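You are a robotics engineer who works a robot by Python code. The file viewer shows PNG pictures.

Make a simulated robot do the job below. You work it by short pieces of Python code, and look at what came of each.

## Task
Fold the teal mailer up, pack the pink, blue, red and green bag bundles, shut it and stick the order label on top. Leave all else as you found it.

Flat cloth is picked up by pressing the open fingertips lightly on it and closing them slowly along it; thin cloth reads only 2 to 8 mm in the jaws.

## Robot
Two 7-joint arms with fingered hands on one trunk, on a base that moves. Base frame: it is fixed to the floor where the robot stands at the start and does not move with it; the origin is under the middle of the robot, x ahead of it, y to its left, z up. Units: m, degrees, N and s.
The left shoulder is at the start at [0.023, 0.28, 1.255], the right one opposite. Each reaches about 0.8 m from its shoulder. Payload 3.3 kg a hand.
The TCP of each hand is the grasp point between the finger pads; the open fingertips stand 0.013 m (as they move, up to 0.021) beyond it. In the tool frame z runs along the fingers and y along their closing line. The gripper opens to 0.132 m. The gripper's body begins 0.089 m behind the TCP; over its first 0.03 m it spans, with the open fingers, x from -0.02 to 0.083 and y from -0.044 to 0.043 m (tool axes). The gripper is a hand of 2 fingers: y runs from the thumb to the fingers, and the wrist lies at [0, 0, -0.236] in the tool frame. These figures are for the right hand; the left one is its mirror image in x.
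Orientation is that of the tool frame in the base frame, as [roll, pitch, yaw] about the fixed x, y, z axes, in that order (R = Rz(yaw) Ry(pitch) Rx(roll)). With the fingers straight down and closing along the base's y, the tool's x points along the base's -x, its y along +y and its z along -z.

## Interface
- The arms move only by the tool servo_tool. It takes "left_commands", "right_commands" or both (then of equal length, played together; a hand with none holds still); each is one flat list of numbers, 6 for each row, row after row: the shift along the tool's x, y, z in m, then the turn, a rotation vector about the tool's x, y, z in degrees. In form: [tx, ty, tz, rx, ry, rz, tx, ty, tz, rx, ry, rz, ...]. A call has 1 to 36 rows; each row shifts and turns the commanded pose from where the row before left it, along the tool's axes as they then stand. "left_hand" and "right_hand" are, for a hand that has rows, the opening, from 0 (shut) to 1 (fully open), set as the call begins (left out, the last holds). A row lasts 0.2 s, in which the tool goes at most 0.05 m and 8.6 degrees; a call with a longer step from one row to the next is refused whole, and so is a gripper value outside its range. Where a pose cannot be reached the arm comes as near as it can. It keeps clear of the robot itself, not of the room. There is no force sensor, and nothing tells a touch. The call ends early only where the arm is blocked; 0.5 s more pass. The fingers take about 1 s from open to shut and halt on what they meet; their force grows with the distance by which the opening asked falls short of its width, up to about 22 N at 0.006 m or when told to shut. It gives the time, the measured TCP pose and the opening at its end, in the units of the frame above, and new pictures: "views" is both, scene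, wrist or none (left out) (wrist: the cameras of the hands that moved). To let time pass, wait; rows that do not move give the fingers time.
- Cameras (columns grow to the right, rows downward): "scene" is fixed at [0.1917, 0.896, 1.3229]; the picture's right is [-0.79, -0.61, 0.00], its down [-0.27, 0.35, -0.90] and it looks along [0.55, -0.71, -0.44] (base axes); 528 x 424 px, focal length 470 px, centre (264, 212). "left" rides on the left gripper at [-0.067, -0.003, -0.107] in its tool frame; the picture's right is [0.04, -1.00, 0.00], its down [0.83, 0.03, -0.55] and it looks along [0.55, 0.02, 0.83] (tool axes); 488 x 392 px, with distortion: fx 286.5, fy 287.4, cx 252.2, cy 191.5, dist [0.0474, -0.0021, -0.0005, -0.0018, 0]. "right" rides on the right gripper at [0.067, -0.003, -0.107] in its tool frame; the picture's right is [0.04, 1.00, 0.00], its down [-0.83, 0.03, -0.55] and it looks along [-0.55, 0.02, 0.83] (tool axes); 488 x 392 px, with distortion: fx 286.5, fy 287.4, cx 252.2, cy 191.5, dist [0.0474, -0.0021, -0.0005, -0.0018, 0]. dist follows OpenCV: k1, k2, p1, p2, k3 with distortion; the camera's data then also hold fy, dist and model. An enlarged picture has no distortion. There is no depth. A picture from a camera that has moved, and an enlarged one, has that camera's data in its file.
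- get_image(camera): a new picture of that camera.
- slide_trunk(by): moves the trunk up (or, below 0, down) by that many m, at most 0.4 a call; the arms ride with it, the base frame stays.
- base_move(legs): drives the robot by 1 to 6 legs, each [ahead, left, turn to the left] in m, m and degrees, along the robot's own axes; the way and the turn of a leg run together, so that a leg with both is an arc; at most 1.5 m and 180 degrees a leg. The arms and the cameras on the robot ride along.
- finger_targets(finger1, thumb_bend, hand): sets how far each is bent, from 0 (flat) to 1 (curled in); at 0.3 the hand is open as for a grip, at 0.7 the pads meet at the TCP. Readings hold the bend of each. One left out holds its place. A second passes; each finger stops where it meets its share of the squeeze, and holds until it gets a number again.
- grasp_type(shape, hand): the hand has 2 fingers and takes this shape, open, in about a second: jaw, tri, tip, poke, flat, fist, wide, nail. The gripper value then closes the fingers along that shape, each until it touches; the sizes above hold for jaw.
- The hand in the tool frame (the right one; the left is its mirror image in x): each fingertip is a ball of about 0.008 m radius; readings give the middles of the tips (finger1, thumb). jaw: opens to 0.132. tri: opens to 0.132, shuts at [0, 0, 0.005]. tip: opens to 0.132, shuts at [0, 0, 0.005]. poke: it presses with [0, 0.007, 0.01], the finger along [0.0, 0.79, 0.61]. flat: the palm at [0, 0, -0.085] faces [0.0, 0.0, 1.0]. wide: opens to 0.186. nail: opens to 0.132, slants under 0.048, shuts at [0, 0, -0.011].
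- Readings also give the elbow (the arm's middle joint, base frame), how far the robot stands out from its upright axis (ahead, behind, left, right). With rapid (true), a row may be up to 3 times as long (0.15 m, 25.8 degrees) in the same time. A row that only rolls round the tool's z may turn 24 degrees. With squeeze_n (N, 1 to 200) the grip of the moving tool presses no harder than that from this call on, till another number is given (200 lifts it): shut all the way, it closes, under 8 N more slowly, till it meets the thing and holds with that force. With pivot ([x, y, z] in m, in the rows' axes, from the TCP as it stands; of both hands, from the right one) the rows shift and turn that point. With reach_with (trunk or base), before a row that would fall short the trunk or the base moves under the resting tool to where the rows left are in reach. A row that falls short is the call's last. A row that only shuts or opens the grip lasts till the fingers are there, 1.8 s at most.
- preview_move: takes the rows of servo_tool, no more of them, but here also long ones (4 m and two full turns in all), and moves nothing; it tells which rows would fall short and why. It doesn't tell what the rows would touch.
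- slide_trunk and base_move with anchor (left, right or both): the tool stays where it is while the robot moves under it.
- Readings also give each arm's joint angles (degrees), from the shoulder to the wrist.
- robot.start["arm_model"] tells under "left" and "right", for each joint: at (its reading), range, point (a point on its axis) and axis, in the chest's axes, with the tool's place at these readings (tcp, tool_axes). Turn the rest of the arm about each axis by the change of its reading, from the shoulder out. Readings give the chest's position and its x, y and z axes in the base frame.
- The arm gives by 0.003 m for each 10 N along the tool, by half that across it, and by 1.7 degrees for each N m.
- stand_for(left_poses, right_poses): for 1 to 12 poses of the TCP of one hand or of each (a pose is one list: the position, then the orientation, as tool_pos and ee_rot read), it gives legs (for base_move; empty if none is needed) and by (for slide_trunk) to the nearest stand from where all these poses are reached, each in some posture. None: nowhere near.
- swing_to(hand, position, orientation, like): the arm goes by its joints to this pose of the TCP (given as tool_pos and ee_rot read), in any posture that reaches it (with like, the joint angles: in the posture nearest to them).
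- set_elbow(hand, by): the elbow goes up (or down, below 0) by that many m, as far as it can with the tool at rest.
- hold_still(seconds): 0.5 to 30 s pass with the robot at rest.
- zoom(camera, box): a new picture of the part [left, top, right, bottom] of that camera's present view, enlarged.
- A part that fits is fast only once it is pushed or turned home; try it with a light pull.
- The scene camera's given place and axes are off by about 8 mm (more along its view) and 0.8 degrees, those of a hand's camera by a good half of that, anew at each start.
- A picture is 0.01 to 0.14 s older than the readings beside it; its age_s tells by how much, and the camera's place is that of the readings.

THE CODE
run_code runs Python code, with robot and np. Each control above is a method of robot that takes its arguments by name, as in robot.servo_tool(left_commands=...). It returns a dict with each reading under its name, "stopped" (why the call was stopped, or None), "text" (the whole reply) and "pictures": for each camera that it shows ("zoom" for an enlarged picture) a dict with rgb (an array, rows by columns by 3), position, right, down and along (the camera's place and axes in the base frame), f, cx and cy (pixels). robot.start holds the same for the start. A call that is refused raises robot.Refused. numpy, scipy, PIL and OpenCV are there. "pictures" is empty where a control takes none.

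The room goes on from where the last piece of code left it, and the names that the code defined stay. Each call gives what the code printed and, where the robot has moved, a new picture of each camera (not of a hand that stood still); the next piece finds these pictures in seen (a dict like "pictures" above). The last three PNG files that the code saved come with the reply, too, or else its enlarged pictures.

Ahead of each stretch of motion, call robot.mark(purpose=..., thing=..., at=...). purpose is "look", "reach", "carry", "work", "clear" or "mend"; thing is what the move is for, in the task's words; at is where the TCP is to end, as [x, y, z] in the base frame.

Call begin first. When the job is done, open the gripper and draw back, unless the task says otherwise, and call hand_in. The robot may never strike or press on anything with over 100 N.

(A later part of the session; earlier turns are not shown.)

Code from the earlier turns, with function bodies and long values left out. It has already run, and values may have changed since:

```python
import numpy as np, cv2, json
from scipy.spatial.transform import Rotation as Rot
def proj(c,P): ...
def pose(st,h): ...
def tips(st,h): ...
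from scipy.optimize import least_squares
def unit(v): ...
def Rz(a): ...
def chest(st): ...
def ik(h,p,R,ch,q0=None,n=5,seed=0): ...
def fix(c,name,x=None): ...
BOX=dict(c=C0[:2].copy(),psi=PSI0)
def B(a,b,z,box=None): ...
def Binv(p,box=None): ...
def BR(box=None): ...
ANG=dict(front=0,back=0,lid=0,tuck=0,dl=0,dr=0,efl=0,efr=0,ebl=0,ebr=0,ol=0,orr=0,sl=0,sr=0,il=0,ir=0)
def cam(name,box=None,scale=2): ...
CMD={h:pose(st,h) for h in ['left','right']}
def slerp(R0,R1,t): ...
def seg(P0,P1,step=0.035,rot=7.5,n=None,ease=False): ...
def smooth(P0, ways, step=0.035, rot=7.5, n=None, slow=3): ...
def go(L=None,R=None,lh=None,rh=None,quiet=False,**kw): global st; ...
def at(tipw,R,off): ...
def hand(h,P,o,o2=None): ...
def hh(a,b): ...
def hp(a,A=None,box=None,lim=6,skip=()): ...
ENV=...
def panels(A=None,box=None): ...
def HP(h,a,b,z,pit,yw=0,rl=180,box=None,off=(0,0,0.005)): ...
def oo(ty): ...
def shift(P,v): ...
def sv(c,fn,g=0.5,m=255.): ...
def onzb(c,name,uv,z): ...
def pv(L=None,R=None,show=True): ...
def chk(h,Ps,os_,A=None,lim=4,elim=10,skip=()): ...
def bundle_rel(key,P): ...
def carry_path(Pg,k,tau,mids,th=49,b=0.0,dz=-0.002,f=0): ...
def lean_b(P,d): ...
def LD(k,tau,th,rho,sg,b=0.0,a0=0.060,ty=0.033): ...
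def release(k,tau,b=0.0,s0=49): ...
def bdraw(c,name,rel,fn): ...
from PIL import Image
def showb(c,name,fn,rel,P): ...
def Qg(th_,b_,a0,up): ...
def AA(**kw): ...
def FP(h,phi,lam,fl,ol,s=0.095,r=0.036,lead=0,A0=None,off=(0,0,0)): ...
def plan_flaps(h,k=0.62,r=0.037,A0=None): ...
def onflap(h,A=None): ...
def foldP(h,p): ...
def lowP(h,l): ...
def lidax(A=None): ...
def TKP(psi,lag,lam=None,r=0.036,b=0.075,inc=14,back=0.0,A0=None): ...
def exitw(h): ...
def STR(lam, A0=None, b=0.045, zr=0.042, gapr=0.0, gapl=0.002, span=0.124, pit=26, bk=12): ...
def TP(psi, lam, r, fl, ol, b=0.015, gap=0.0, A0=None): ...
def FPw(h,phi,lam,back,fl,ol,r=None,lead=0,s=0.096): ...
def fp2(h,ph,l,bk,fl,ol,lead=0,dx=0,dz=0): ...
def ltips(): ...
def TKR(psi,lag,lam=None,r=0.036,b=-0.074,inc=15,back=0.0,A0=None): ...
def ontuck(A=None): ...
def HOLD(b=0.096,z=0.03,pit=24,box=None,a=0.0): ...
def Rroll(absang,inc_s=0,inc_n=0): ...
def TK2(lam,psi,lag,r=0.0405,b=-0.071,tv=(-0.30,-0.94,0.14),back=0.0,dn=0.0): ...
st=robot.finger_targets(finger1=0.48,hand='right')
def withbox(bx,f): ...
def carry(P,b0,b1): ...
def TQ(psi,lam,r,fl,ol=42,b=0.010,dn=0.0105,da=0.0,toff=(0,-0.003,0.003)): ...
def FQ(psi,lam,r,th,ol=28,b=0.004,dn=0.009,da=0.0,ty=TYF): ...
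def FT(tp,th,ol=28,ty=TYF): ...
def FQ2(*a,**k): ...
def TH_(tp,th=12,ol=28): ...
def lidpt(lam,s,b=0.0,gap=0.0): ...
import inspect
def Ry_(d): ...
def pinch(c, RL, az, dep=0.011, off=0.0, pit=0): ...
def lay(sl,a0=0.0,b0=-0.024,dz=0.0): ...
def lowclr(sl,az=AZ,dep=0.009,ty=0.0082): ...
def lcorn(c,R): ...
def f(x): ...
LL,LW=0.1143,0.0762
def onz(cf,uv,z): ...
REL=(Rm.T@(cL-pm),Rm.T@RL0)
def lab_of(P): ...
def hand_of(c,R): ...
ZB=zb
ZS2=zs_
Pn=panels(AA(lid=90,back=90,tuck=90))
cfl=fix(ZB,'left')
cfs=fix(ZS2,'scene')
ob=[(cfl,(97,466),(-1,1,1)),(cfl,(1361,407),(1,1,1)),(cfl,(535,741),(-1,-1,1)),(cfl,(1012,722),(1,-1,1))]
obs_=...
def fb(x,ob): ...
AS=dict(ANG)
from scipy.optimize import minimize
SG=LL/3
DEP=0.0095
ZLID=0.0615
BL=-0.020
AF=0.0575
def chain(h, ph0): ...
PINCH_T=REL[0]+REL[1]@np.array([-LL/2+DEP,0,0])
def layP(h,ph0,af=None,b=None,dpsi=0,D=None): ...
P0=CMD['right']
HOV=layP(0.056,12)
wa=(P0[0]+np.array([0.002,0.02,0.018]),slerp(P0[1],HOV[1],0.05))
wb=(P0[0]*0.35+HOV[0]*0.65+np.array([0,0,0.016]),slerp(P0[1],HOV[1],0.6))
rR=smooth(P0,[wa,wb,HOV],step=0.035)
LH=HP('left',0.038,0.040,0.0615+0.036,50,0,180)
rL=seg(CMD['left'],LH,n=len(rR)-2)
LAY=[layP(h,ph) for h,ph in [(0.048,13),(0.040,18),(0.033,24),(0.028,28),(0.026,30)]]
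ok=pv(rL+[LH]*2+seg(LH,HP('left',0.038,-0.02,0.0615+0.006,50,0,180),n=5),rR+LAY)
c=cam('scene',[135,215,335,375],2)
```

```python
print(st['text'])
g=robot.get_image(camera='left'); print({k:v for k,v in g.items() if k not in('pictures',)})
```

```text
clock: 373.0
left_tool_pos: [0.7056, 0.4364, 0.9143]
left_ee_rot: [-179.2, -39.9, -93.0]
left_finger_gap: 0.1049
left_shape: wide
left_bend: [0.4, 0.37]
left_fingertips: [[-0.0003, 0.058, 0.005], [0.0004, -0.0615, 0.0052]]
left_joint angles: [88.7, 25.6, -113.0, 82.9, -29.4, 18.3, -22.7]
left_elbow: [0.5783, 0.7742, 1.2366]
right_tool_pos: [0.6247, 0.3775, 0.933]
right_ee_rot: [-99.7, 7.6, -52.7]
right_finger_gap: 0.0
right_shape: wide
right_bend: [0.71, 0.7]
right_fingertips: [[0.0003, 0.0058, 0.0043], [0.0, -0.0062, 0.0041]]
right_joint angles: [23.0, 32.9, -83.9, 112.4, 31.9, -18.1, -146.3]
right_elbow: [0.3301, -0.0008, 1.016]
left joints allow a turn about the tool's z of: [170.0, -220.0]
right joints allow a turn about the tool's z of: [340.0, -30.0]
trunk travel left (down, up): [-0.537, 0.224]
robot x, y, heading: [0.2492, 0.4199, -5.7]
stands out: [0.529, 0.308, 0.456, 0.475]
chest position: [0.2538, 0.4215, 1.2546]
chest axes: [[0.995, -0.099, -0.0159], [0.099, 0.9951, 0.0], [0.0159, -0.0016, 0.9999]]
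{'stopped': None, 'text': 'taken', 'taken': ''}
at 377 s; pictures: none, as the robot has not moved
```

```python
ZA=cam('left',[90,110,320,294],3); ZS3=cam('scene',[190,220,290,300],2)
def lab3(P,th=None,dpsi=0,dd=0,db=0,dro=0):
    Rl=P[1]@REL[1]@Rz(dpsi)@Rot.from_euler('x',dro,degrees=True).as_matrix();pp=P[0]+P[1]@PINCH_T
    an=np.radians(np.cumsum(th));Q=[np.array([-(DEP+dd)*np.cos(an[0]),db,(DEP+dd)*np.sin(an[0])])]
    for a_ in an: Q.append(Q[-1]+SG*np.array([np.cos(a_),0,-np.sin(a_)]))
    return np.array([[pp+Rl@(q+[0,s*LW/2,0]) for q in Q] for s in (1,-1)])
def drawlab(c,name,Q,fn,g=0.8):
    im=(255*(c['rgb']/255.)**g).astype(np.uint8).copy();cf=fix(c,name)
    cv2.polylines(im,[np.round((proj(cf,np.vstack([Q[0],Q[1][::-1]]))-0.5)*16).astype(np.int32)],True,(255,0,0),1,cv2.LINE_AA,4)
    lid=np.array([B(sa*0.0696,sb*0.105,0.0614) for sa,sb in [(-1,1),(-1,-1),(1,-1),(1,1)]])
    for i in range(4):
        S=np.linspace(lid[i],lid[(i+1)%4],30);dd=S-cf['position'];ok=(dd@cf['along'])>0.55*np.linalg.norm(dd,axis=1)
        if ok.sum()>1: cv2.polylines(im,[np.round((proj(cf,S[ok])-0.5)*16).astype(np.int32)],False,(255,255,0),1,cv2.LINE_AA,4)
    Image.fromarray(im).save(fn)
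Q=lab3(pose(st,'right'),[2,15.5,3.8]);print(np.round([[Binv(q) for q in s] for s in Q],4))
drawlab(ZA,'left',Q,'s3.png');drawlab(ZS3,'scene',Q,'s1.png')
```

```text
[[[-0.0453  0.019   0.1213]
  [-0.0083  0.0191  0.1124]
  [ 0.0251  0.0191  0.094 ]
  [ 0.0571  0.0191  0.0733]]

 [[-0.0452 -0.0572  0.1215]
  [-0.0082 -0.0571  0.1126]
  [ 0.0252 -0.0571  0.0941]
  [ 0.0572 -0.0571  0.0735]]]
at 378 s; pictures: s3.png, s1.png
```

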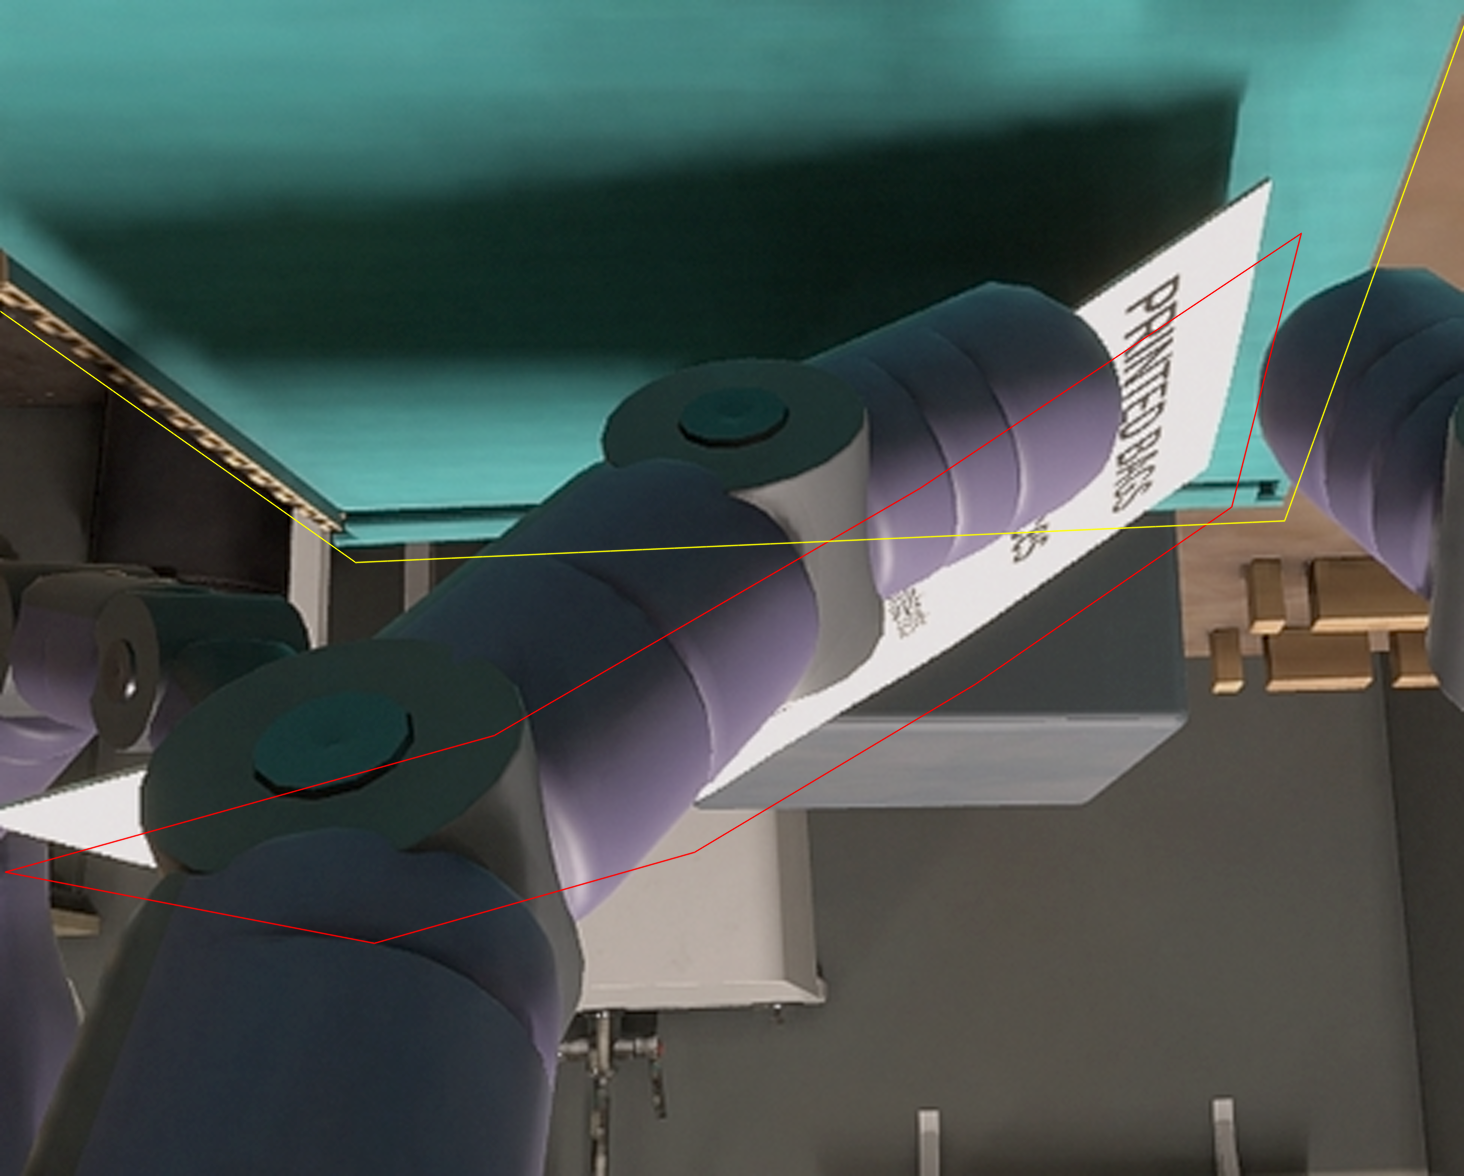

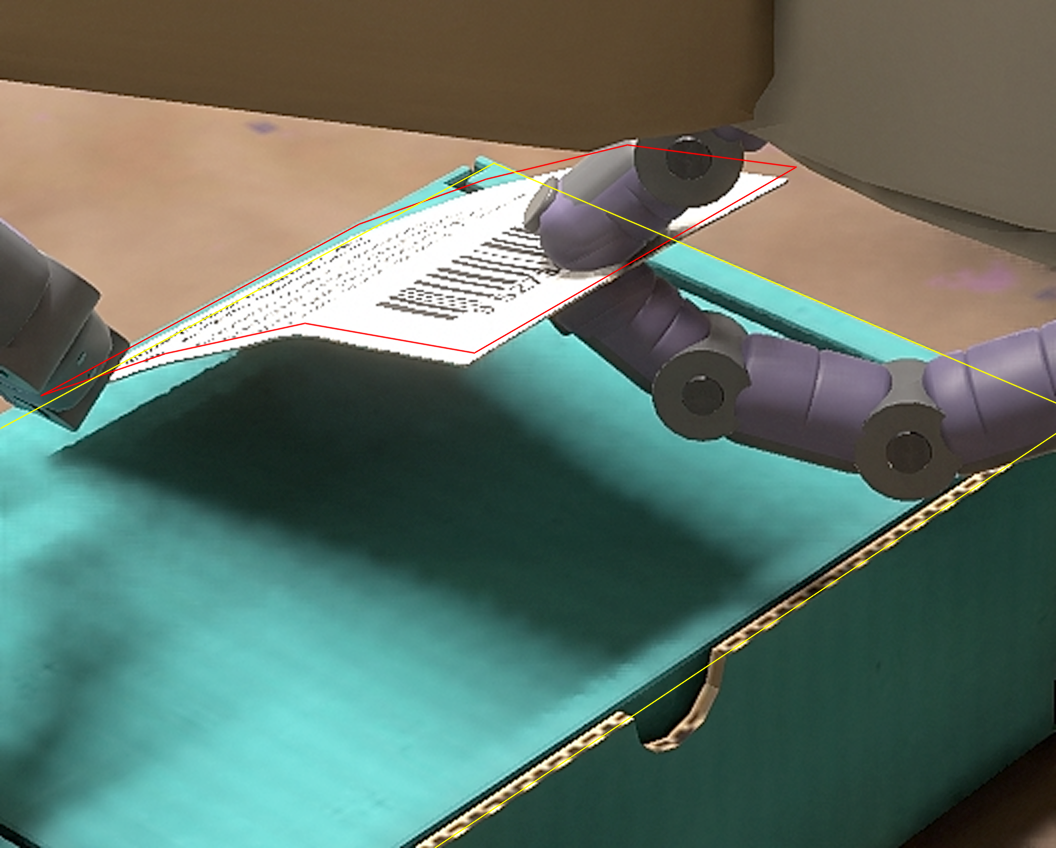

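```python
AF=0.0590
LAY=[layP(h,ph) for h,ph in [(0.0485,12.5),(0.042,16.5),(0.036,21.5),(0.031,26),(0.028,28.8),(0.0268,30)]]
LP1=HP('left',0.039,-0.018,0.0615+0.008+0.012,50,0,180)
LM=HP('left',0.039,0.005,0.0615+0.032,50,0,180)
rL=[CMD['left']]*2+seg(CMD['left'],LM,n=2)+seg(LM,LP1,n=2)
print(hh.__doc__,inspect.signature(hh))
print(hh(hand('left',LP1,0.0),hand('right',LAY[-1],0.0)))
chk('right',LAY,0.0,A=AS,lim=8);chk('left',rL,0.0,A=AS,lim=12,elim=15)
robot.mark(purpose='carry',thing='order label',at=[float(x) for x in LAY[-1][0]])
if pv(rL,LAY): go(rL,LAY)
LC=cam('left',scale=3); ZS3=cam('scene',[180,220,300,316],2)
drawlab(LC,'left',lab3(pose(st,'right'),[2,-17,-14]),'s3.png');sv(ZS3,'s1.png',0.9)
```

```text
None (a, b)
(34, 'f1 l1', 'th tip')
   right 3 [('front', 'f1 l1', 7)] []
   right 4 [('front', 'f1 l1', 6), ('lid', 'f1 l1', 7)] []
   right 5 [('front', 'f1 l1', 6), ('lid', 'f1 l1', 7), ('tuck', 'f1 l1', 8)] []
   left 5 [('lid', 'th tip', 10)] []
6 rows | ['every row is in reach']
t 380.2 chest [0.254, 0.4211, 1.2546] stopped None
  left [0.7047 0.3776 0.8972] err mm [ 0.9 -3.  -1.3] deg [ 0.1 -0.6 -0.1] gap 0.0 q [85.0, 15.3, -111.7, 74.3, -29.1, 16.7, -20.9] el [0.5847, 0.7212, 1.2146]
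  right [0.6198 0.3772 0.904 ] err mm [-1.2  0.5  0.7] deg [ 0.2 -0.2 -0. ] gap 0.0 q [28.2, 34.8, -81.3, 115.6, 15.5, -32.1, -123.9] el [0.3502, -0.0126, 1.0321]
at 380 s; pictures: scene, right, left, s3.png, s1.png
```

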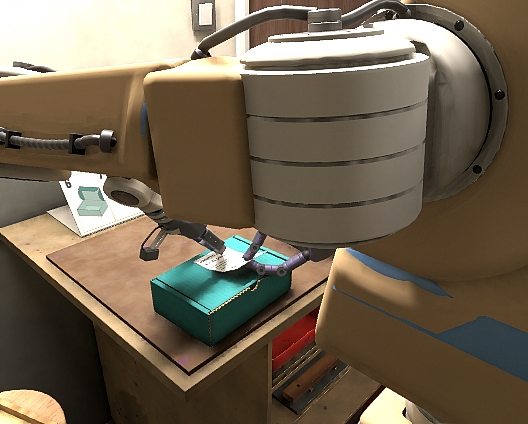

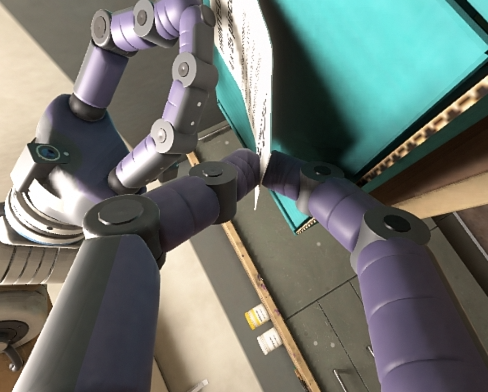

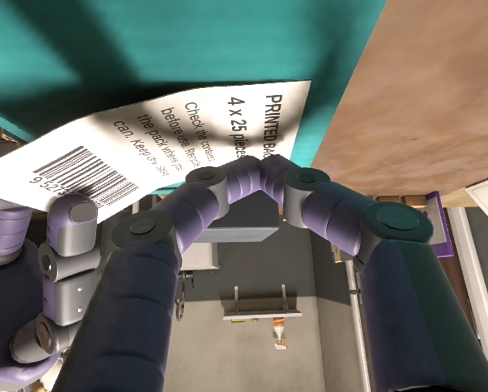

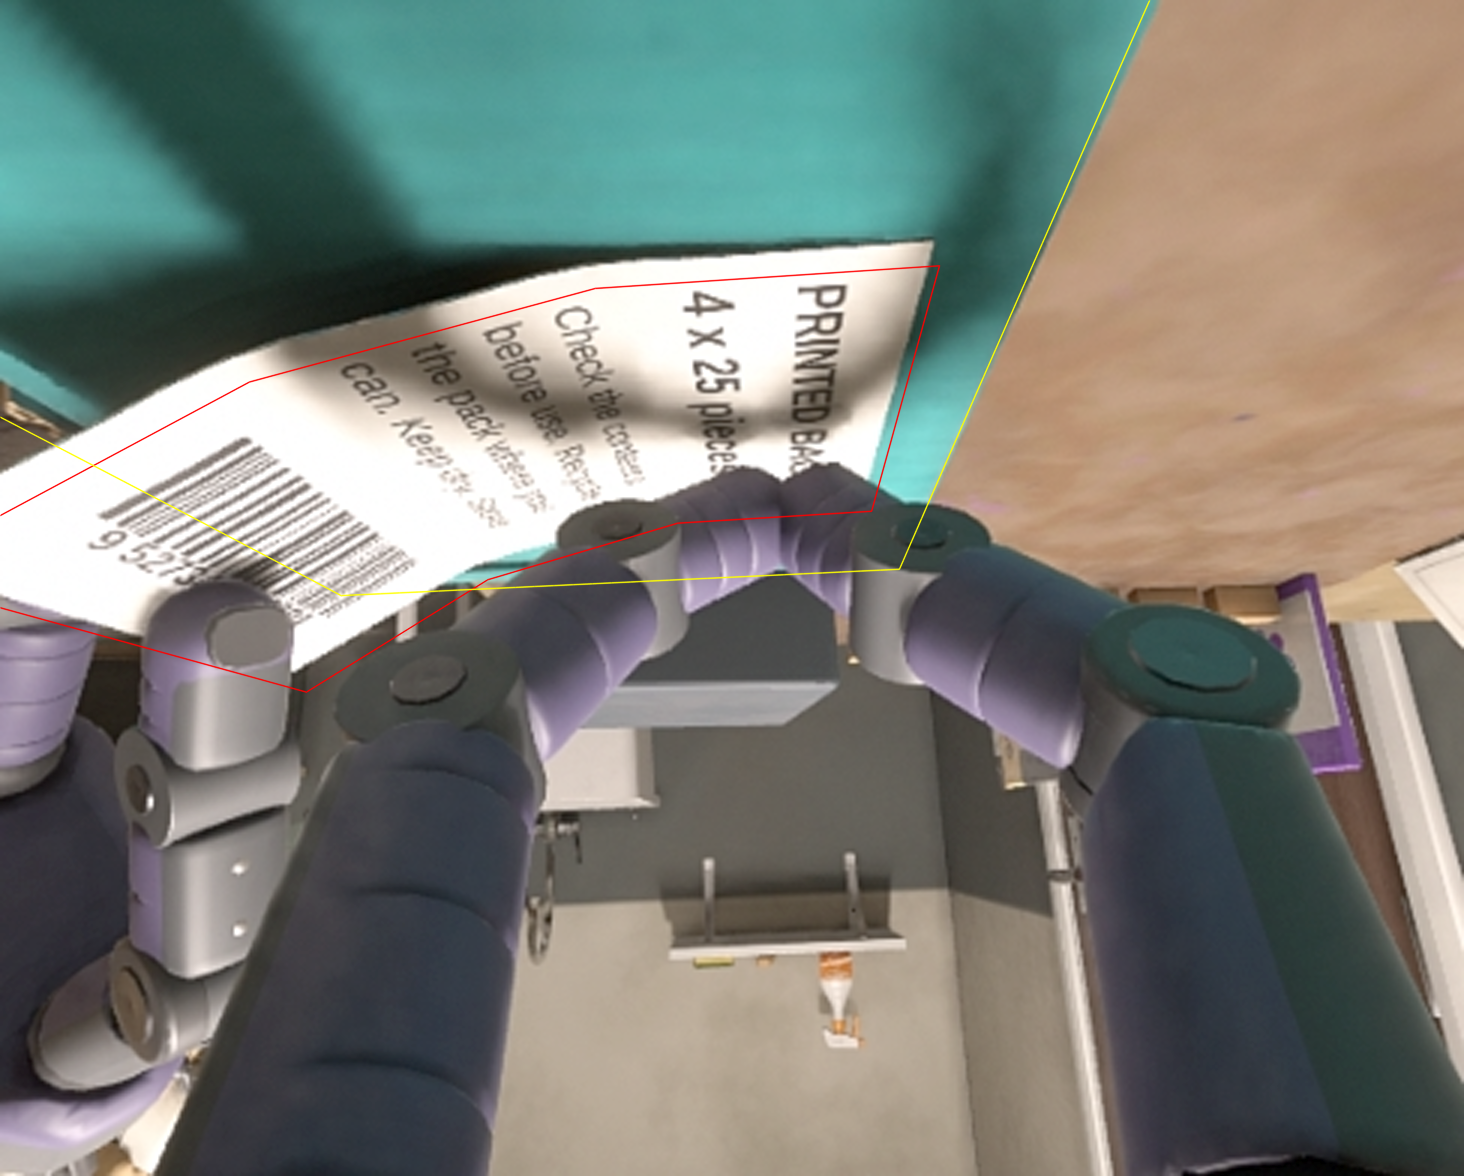

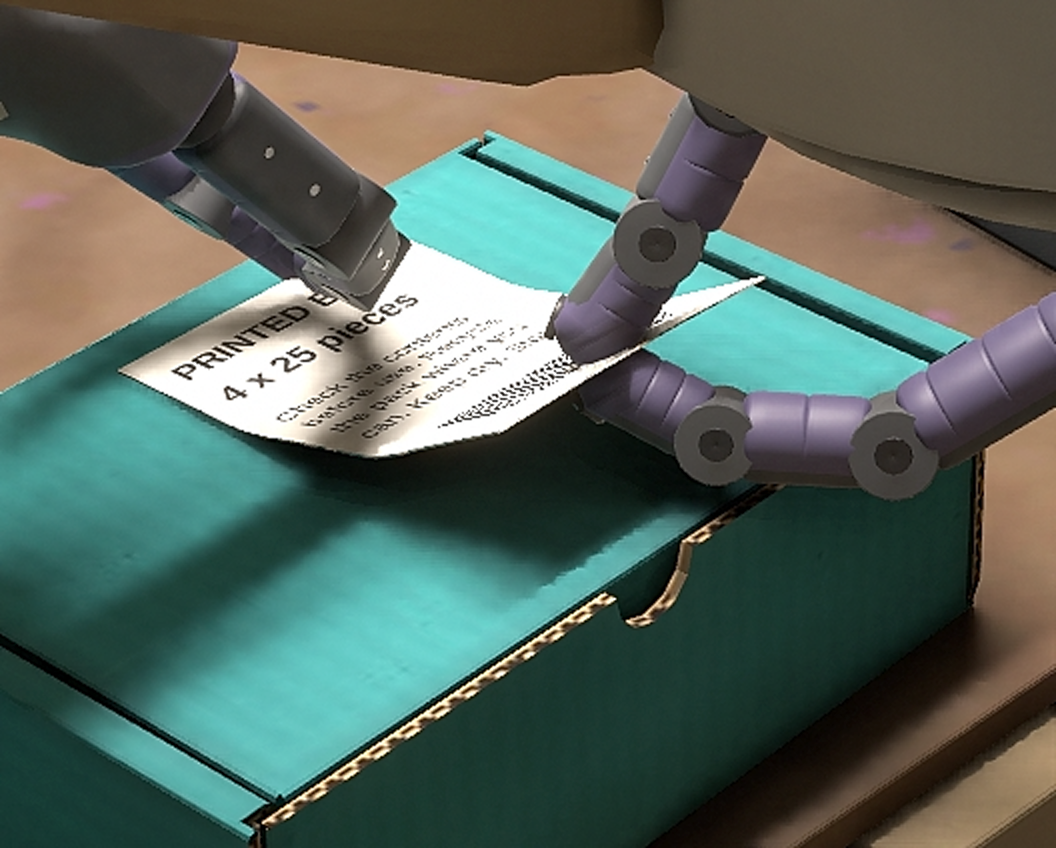

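```python
LP2=shift(CMD['left'],np.array([-0.001,0,-0.014]))
rL=[shift(CMD['left'],(LP2[0]-CMD['left'][0])*t) for t in (0.55,0.85,1.0)]
robot.mark(purpose='work',thing='order label',at=[float(x) for x in LP2[0]])
if pv(rL,None): go(rL,None)
print(st['left_fingertips'],tips(st,'left'))
LC=cam('left',scale=2); ZS3=cam('scene',[180,220,300,316],2); RC=cam('right',[150,0,400,200],2)
sv(LC,'s3.png',0.9);sv(ZS3,'s1.png',0.9);sv(RC,'s2.png',0.9)
```

```text
3 rows | ['every row is in reach']
t 381.2 chest [0.2534, 0.4223, 1.2544] stopped None
  left [0.7036 0.3763 0.8898] err mm [ 0.8 -4.3  5.3] deg [-0.1 -0.7 -0.2] gap 0.0 q [83.8, 14.9, -112.0, 73.1, -28.2, 16.9, -21.9] el [0.583, 0.7202, 1.2123]
  right [0.6197 0.3772 0.9039] err mm [-1.3  0.5  0.6] deg [ 0.2 -0.2 -0. ] gap 0.0 q [28.3, 34.8, -81.3, 115.4, 15.4, -32.0, -123.7] el [0.3502, -0.0126, 1.0321]
[[-0.0004, 0.0039, 0.0048], [0.0, -0.0056, 0.0044]] [[0.6996 0.3737 0.8858]
 [0.7091 0.3732 0.8865]]
at 381 s; pictures: scene, left, s3.png, s1.png, s2.png
```

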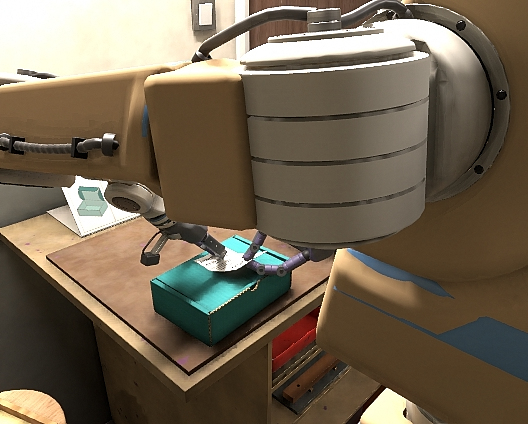

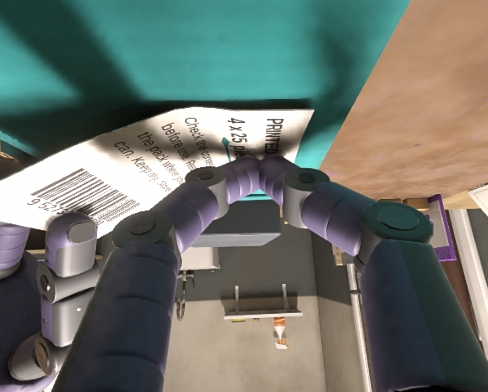

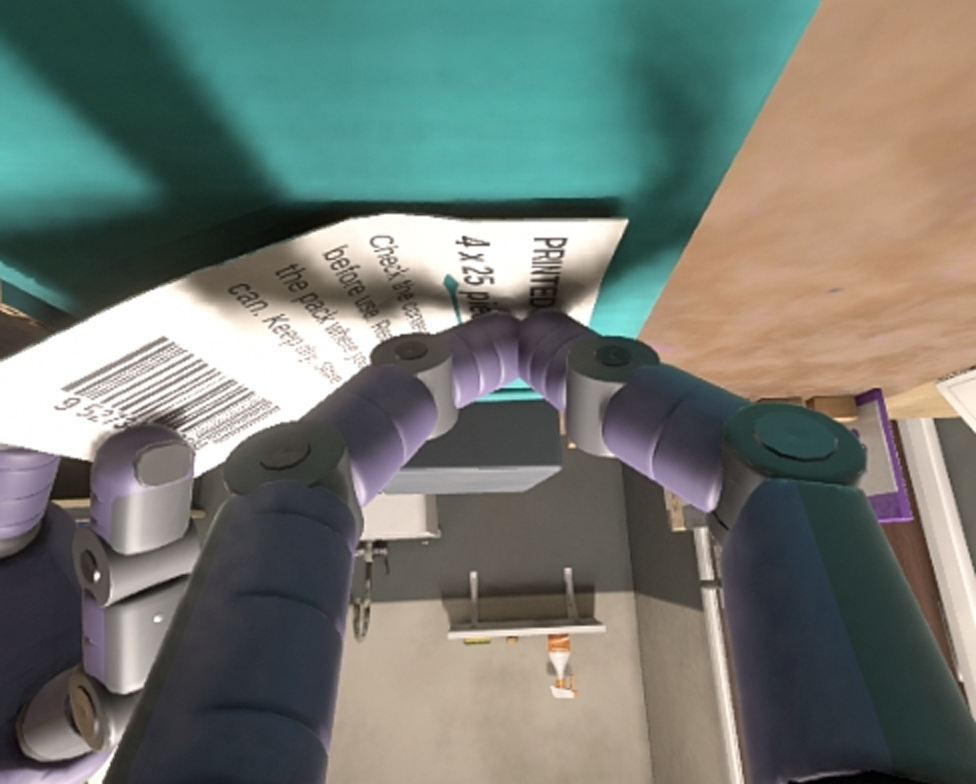

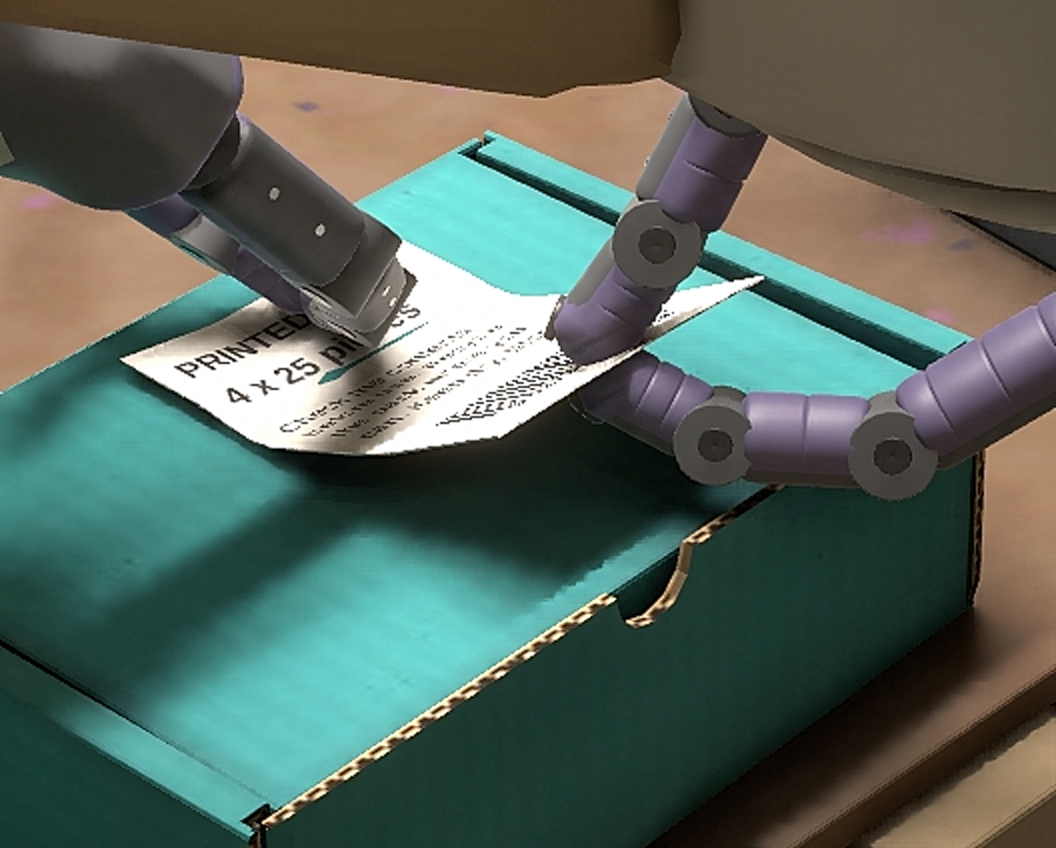

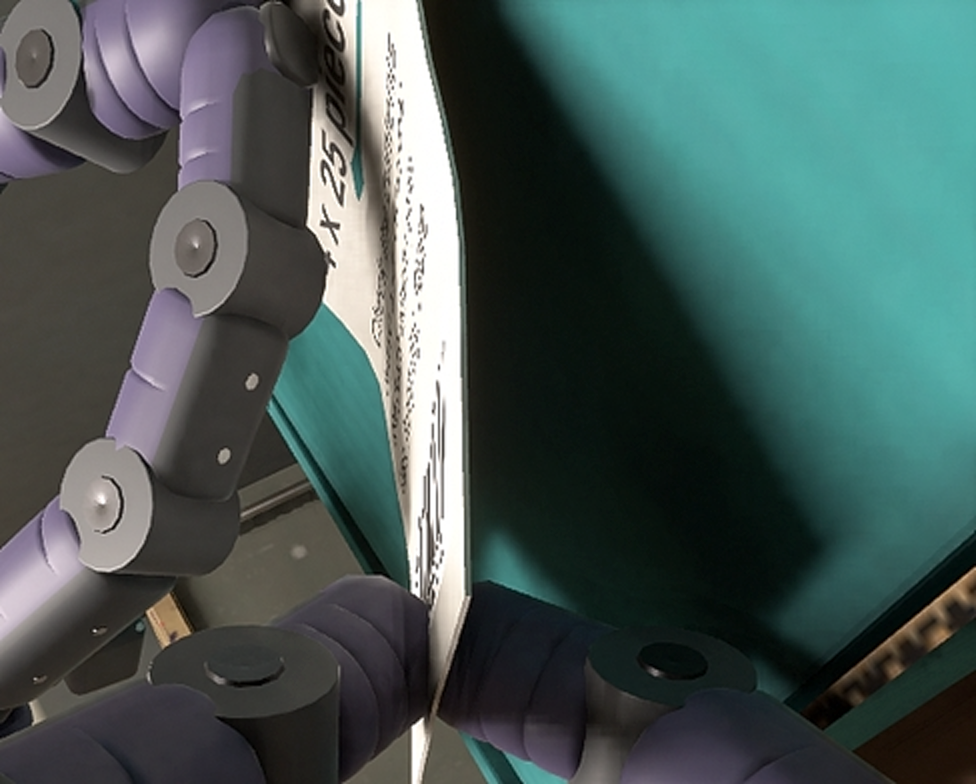

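```python
rL=[shift(CMD['left'],np.array([0.0005,0,0.005]))]
if pv(rL,None): go(rL,None)
print(st['left_fingertips'],tips(st,'left'))
LC=cam('left',scale=2); ZS3=cam('scene',[180,220,300,316],2)
sv(LC,'s3.png',0.9);sv(ZS3,'s1.png',0.9)
```

```text
1 rows | ['every row is in reach']
t 381.7 chest [0.2537, 0.4224, 1.2544] stopped None
  left [0.7038 0.3763 0.89  ] err mm [ 0.5 -4.3  0.5] deg [ 0.2 -0.5 -0.2] gap 0.0 q [84.0, 14.7, -111.9, 72.9, -28.7, 17.1, -21.7] el [0.5889, 0.7161, 1.2087]
  right [0.6199 0.3772 0.9039] err mm [-1.1  0.5  0.6] deg [ 0.2 -0.2 -0. ] gap 0.0 q [28.3, 34.8, -81.3, 115.6, 15.4, -32.1, -123.8] el [0.3502, -0.0126, 1.0321]
[[-0.0004, 0.0039, 0.0048], [0.0, -0.0056, 0.0044]] [[0.6998 0.3737 0.886 ]
 [0.7093 0.3732 0.8867]]
at 382 s; pictures: scene, s3.png, s1.png
```

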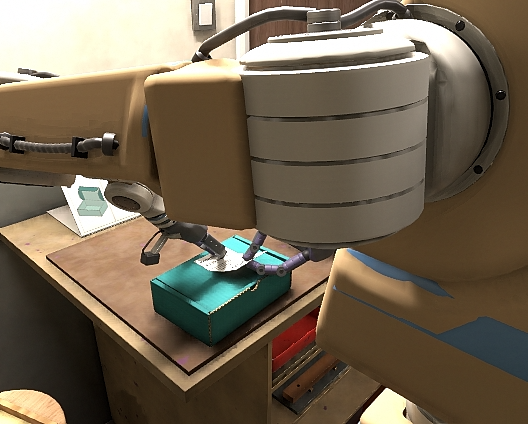

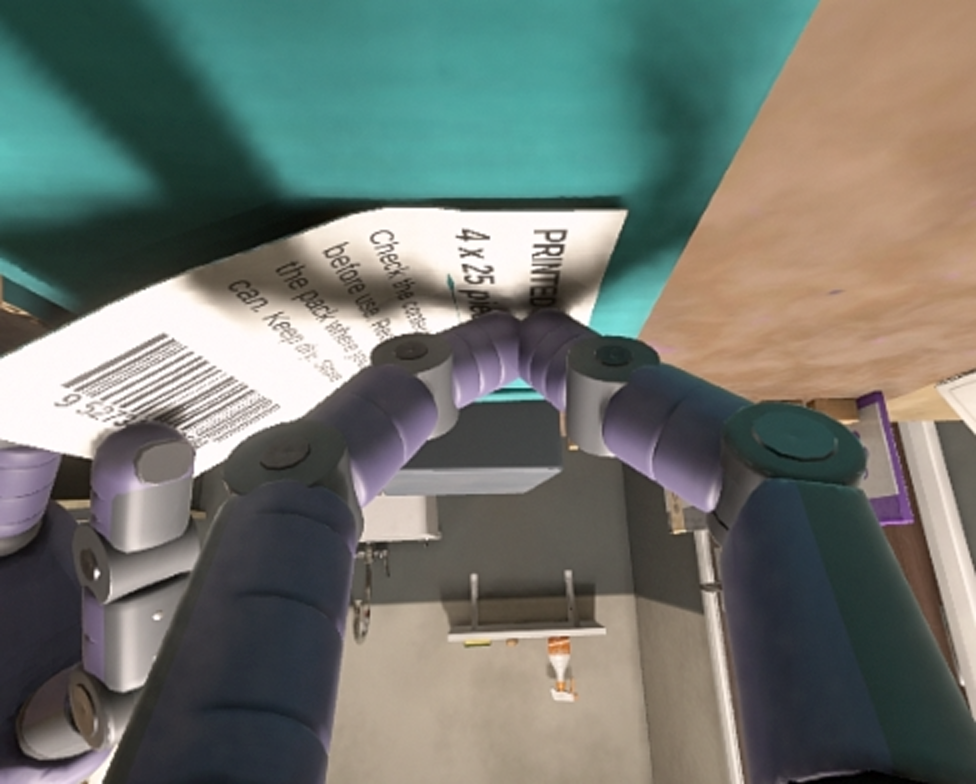

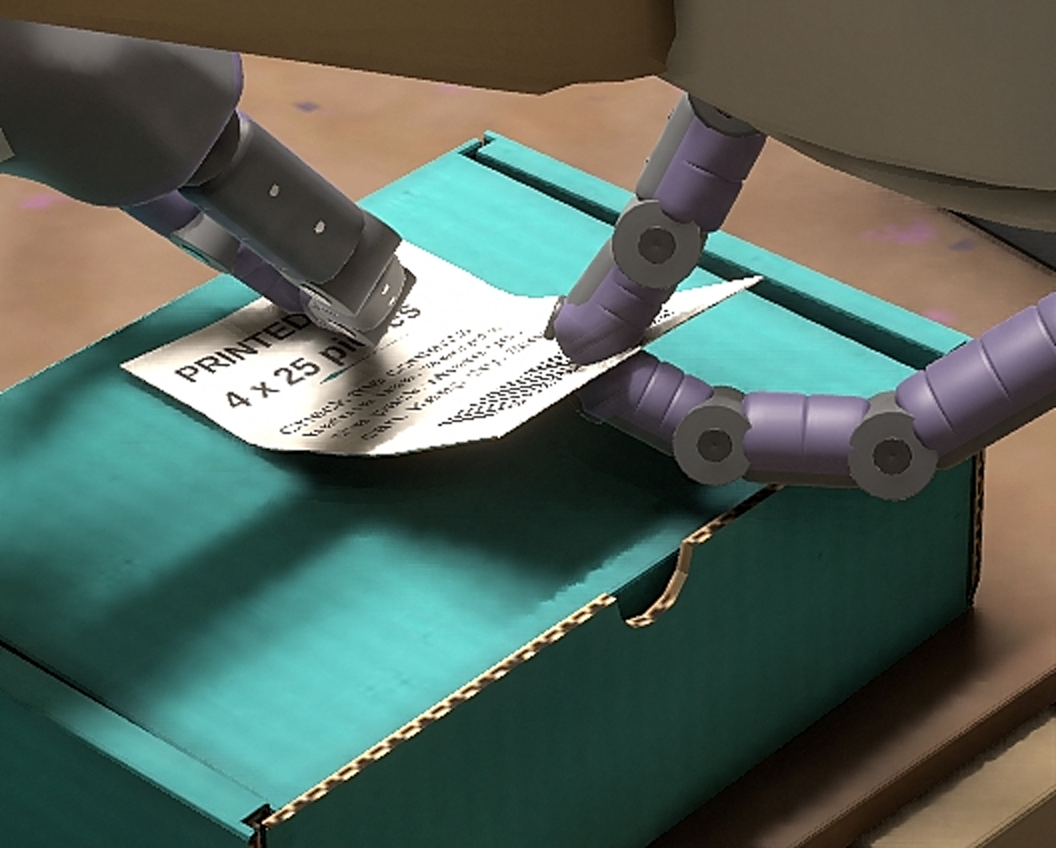

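```python
P0=CMD['right'];zt=P0[1][:,2]
E1=(P0[0]-zt*0.030+np.array([0,0,0.001]),P0[1])
E2=(P0[0]-zt*0.065+np.array([0,-0.012,-0.004]),P0[1])
rR=[shift(P0,np.array([0,0,0.001]))]+[(P0[0]+(E1[0]-P0[0])*t,P0[1]) for t in (0.25,0.6,1.0)]+seg(E1,E2,n=2)
chk('right',rR,oo(0.012),A=AS,lim=8,elim=15)
robot.mark(purpose='clear',thing='order label',at=[float(x) for x in E2[0]])
if pv(None,rR): go(None,rR,rh=0.04)
LC=cam('left',scale=2); ZS3=cam('scene',[180,220,300,316],2); RC=cam('right',[200,20,450,220],2)
sv(LC,'s3.png',0.9);sv(ZS3,'s1.png',0.9);sv(RC,'s2.png',0.9)
```

```text
right 0 [('front', 'f1 l1', 5), ('lid', 'f1 l1', 6), ('tuck', 'f1 l1', 7)] []
6 rows | ['every row is in reach']
t 383.4 chest [0.2534, 0.4221, 1.2546] stopped None
  left [0.7038 0.3767 0.8897] err mm [ 0.5 -3.9  0.2] deg [ 0.3 -0.4 -0.2] gap 0.0 q [84.0, 14.7, -111.9, 72.9, -28.8, 17.1, -21.6] el [0.5864, 0.7172, 1.2127]
  right [0.5745 0.3242 0.9266] err mm [-2.3 -0.4  1.7] deg [ 0.2 -0.2 -0. ] gap 0.0068 q [23.2, 48.1, -81.4, 128.9, 19.3, -30.7, -127.4] el [0.3081, -0.0643, 1.0606]
at 383 s; pictures: scene, right, s3.png, s1.png, s2.png
```

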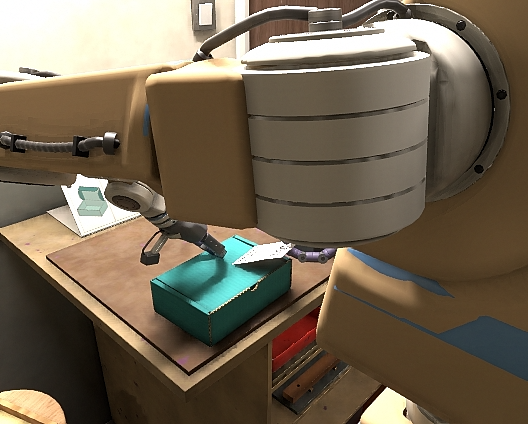

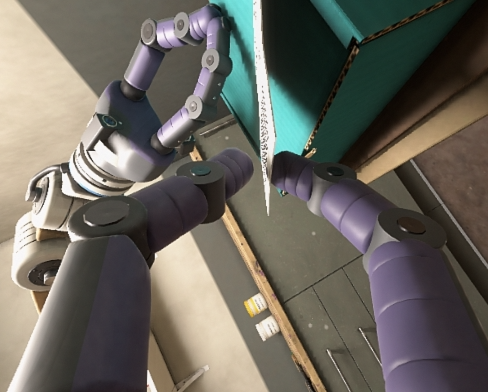

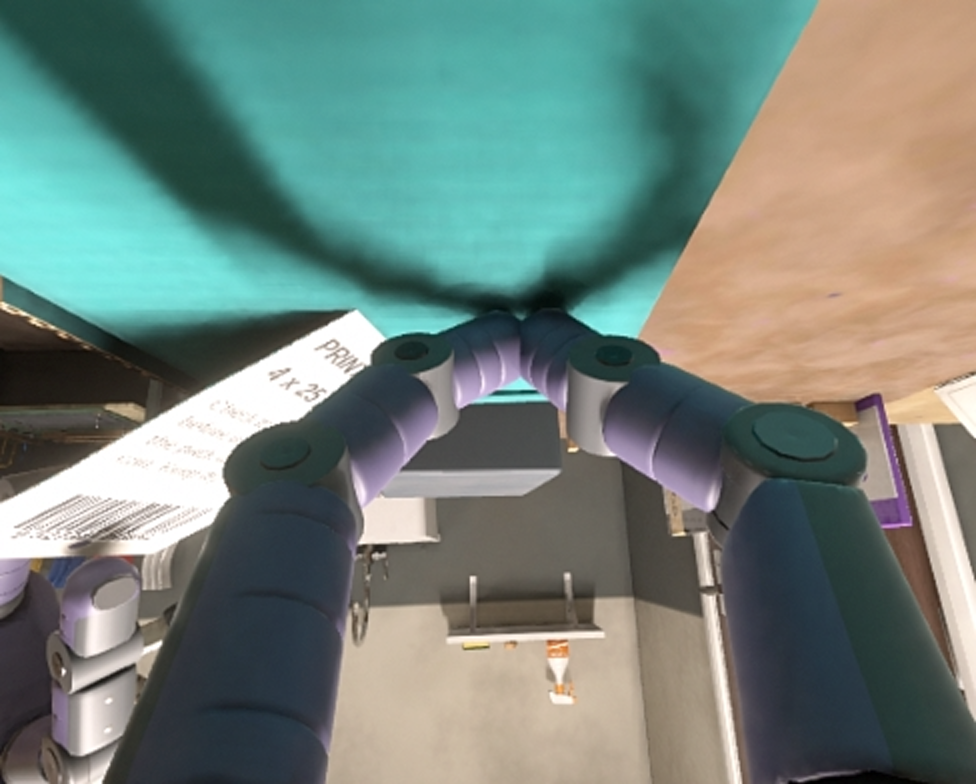

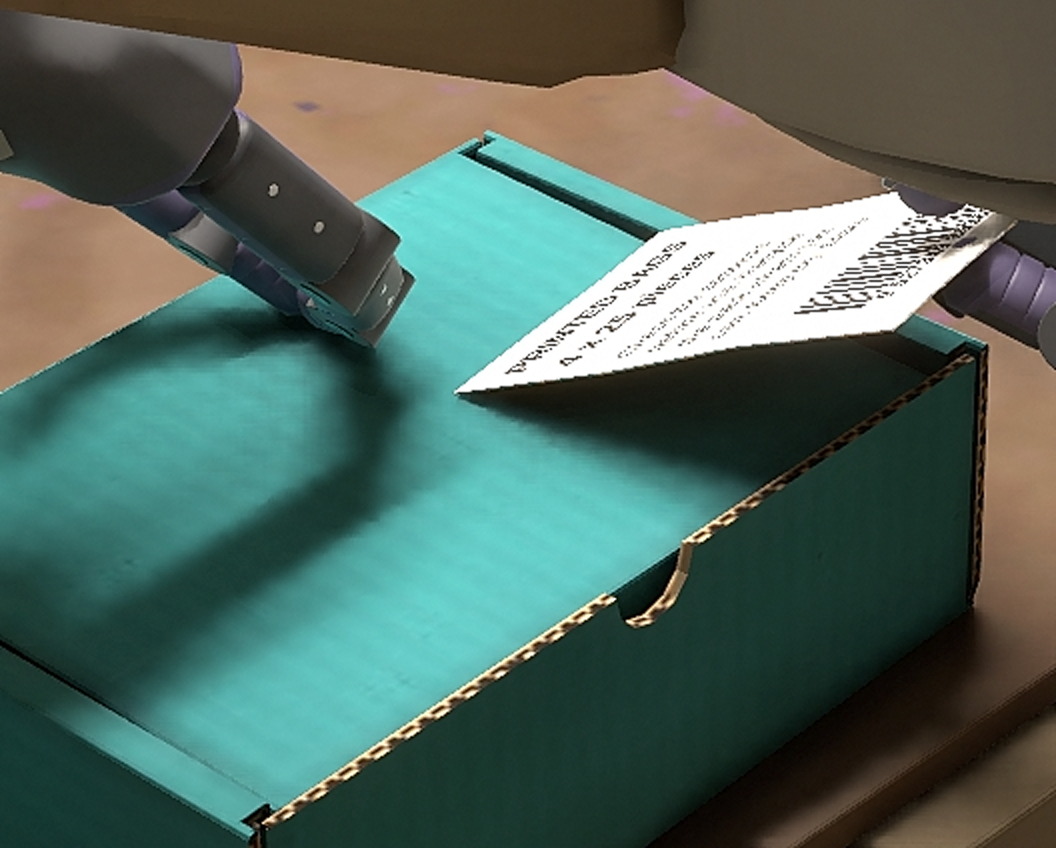

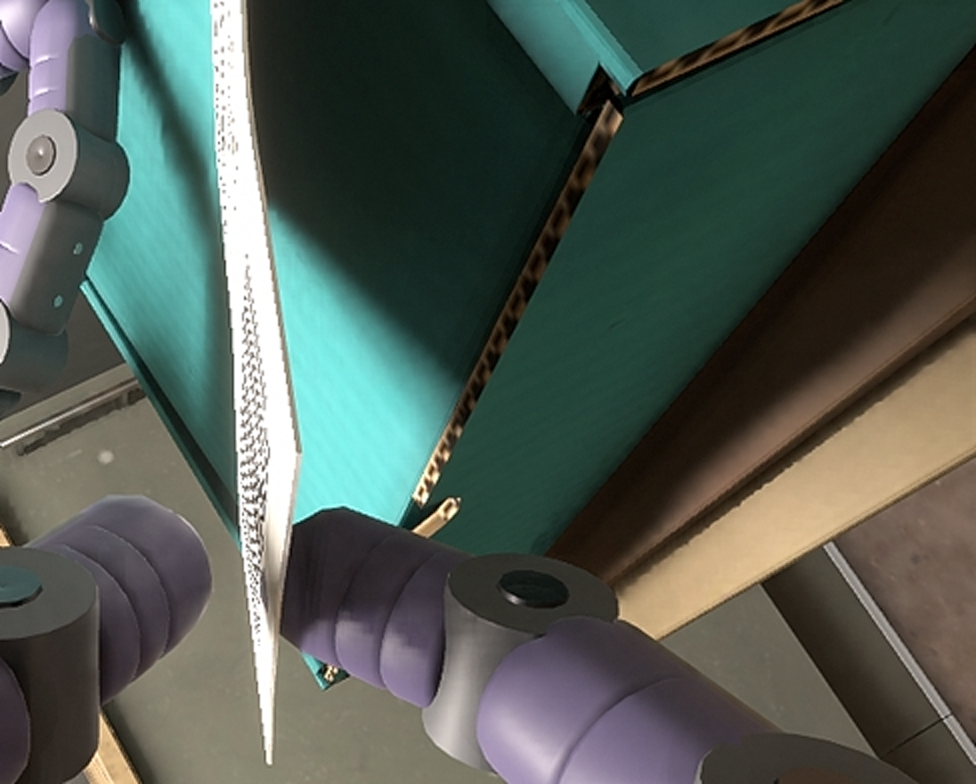

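```python
print(st['right_fingertips'],st['right_bend'],tips(st,'right'))
cs_=fix(ZS3,'scene');cl2=fix(LC,'left');cr2=fix(RC,'right')
def tri(obs):
    A=np.zeros((3,3));b=np.zeros(3)
    for cf,uv in obs:
        if cf.get('dist') is not None and np.any(cf['dist']):
            K=np.array([[cf['f'],0,cf['cx']],[0,cf.get('fy',cf['f']),cf['cy']],[0,0,1.]]);x,y=cv2.undistortPoints(np.float64([[uv]]),K,np.array(cf['dist']))[0,0]
        else: x,y=(uv[0]-cf['cx'])/cf['f'],(uv[1]-cf['cy'])/cf.get('fy',cf['f'])
        v=unit(cf['along']+cf['right']*x+cf['down']*y);M=np.eye(3)-np.outer(v,v);A+=M;b+=M@cf['position']
    return np.linalg.solve(A,b)
FL=tri([(cs_,(455,394)),(cl2,(357,310))]);NL=tri([(cs_,(897,331)),(cr2,(270,763))])
print('far-left',np.round(Binv(FL),4),onzb(ZS3,'scene',(455,394),0.0595),'near-left',np.round(Binv(NL),4),np.linalg.norm(FL-NL))
print('far-right',onzb(ZS3,'scene',(660,232),0.0605))
RCf=cam('right',scale=3);sv(RCf,'s2.png',0.8)
Z9=cam('scene',[220,228,310,300],3);sv(Z9,'s1.png',1.3)
```

```text
[[0.0001, 0.0106, 0.0052], [0.0002, -0.0094, 0.0037]] [0.68, 0.69] [[0.5727 0.3276 0.9154]
 [0.5819 0.3261 0.9332]]
far-left [ 0.0026 -0.0205  0.0601] [ 0.0044 -0.0224  0.0595] near-left [-0.0997 -0.0346  0.1096] 0.11458862889440387
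far-right [ 0.0145 -0.0972  0.0605]
at 383 s; pictures: s2.png, s1.png
```

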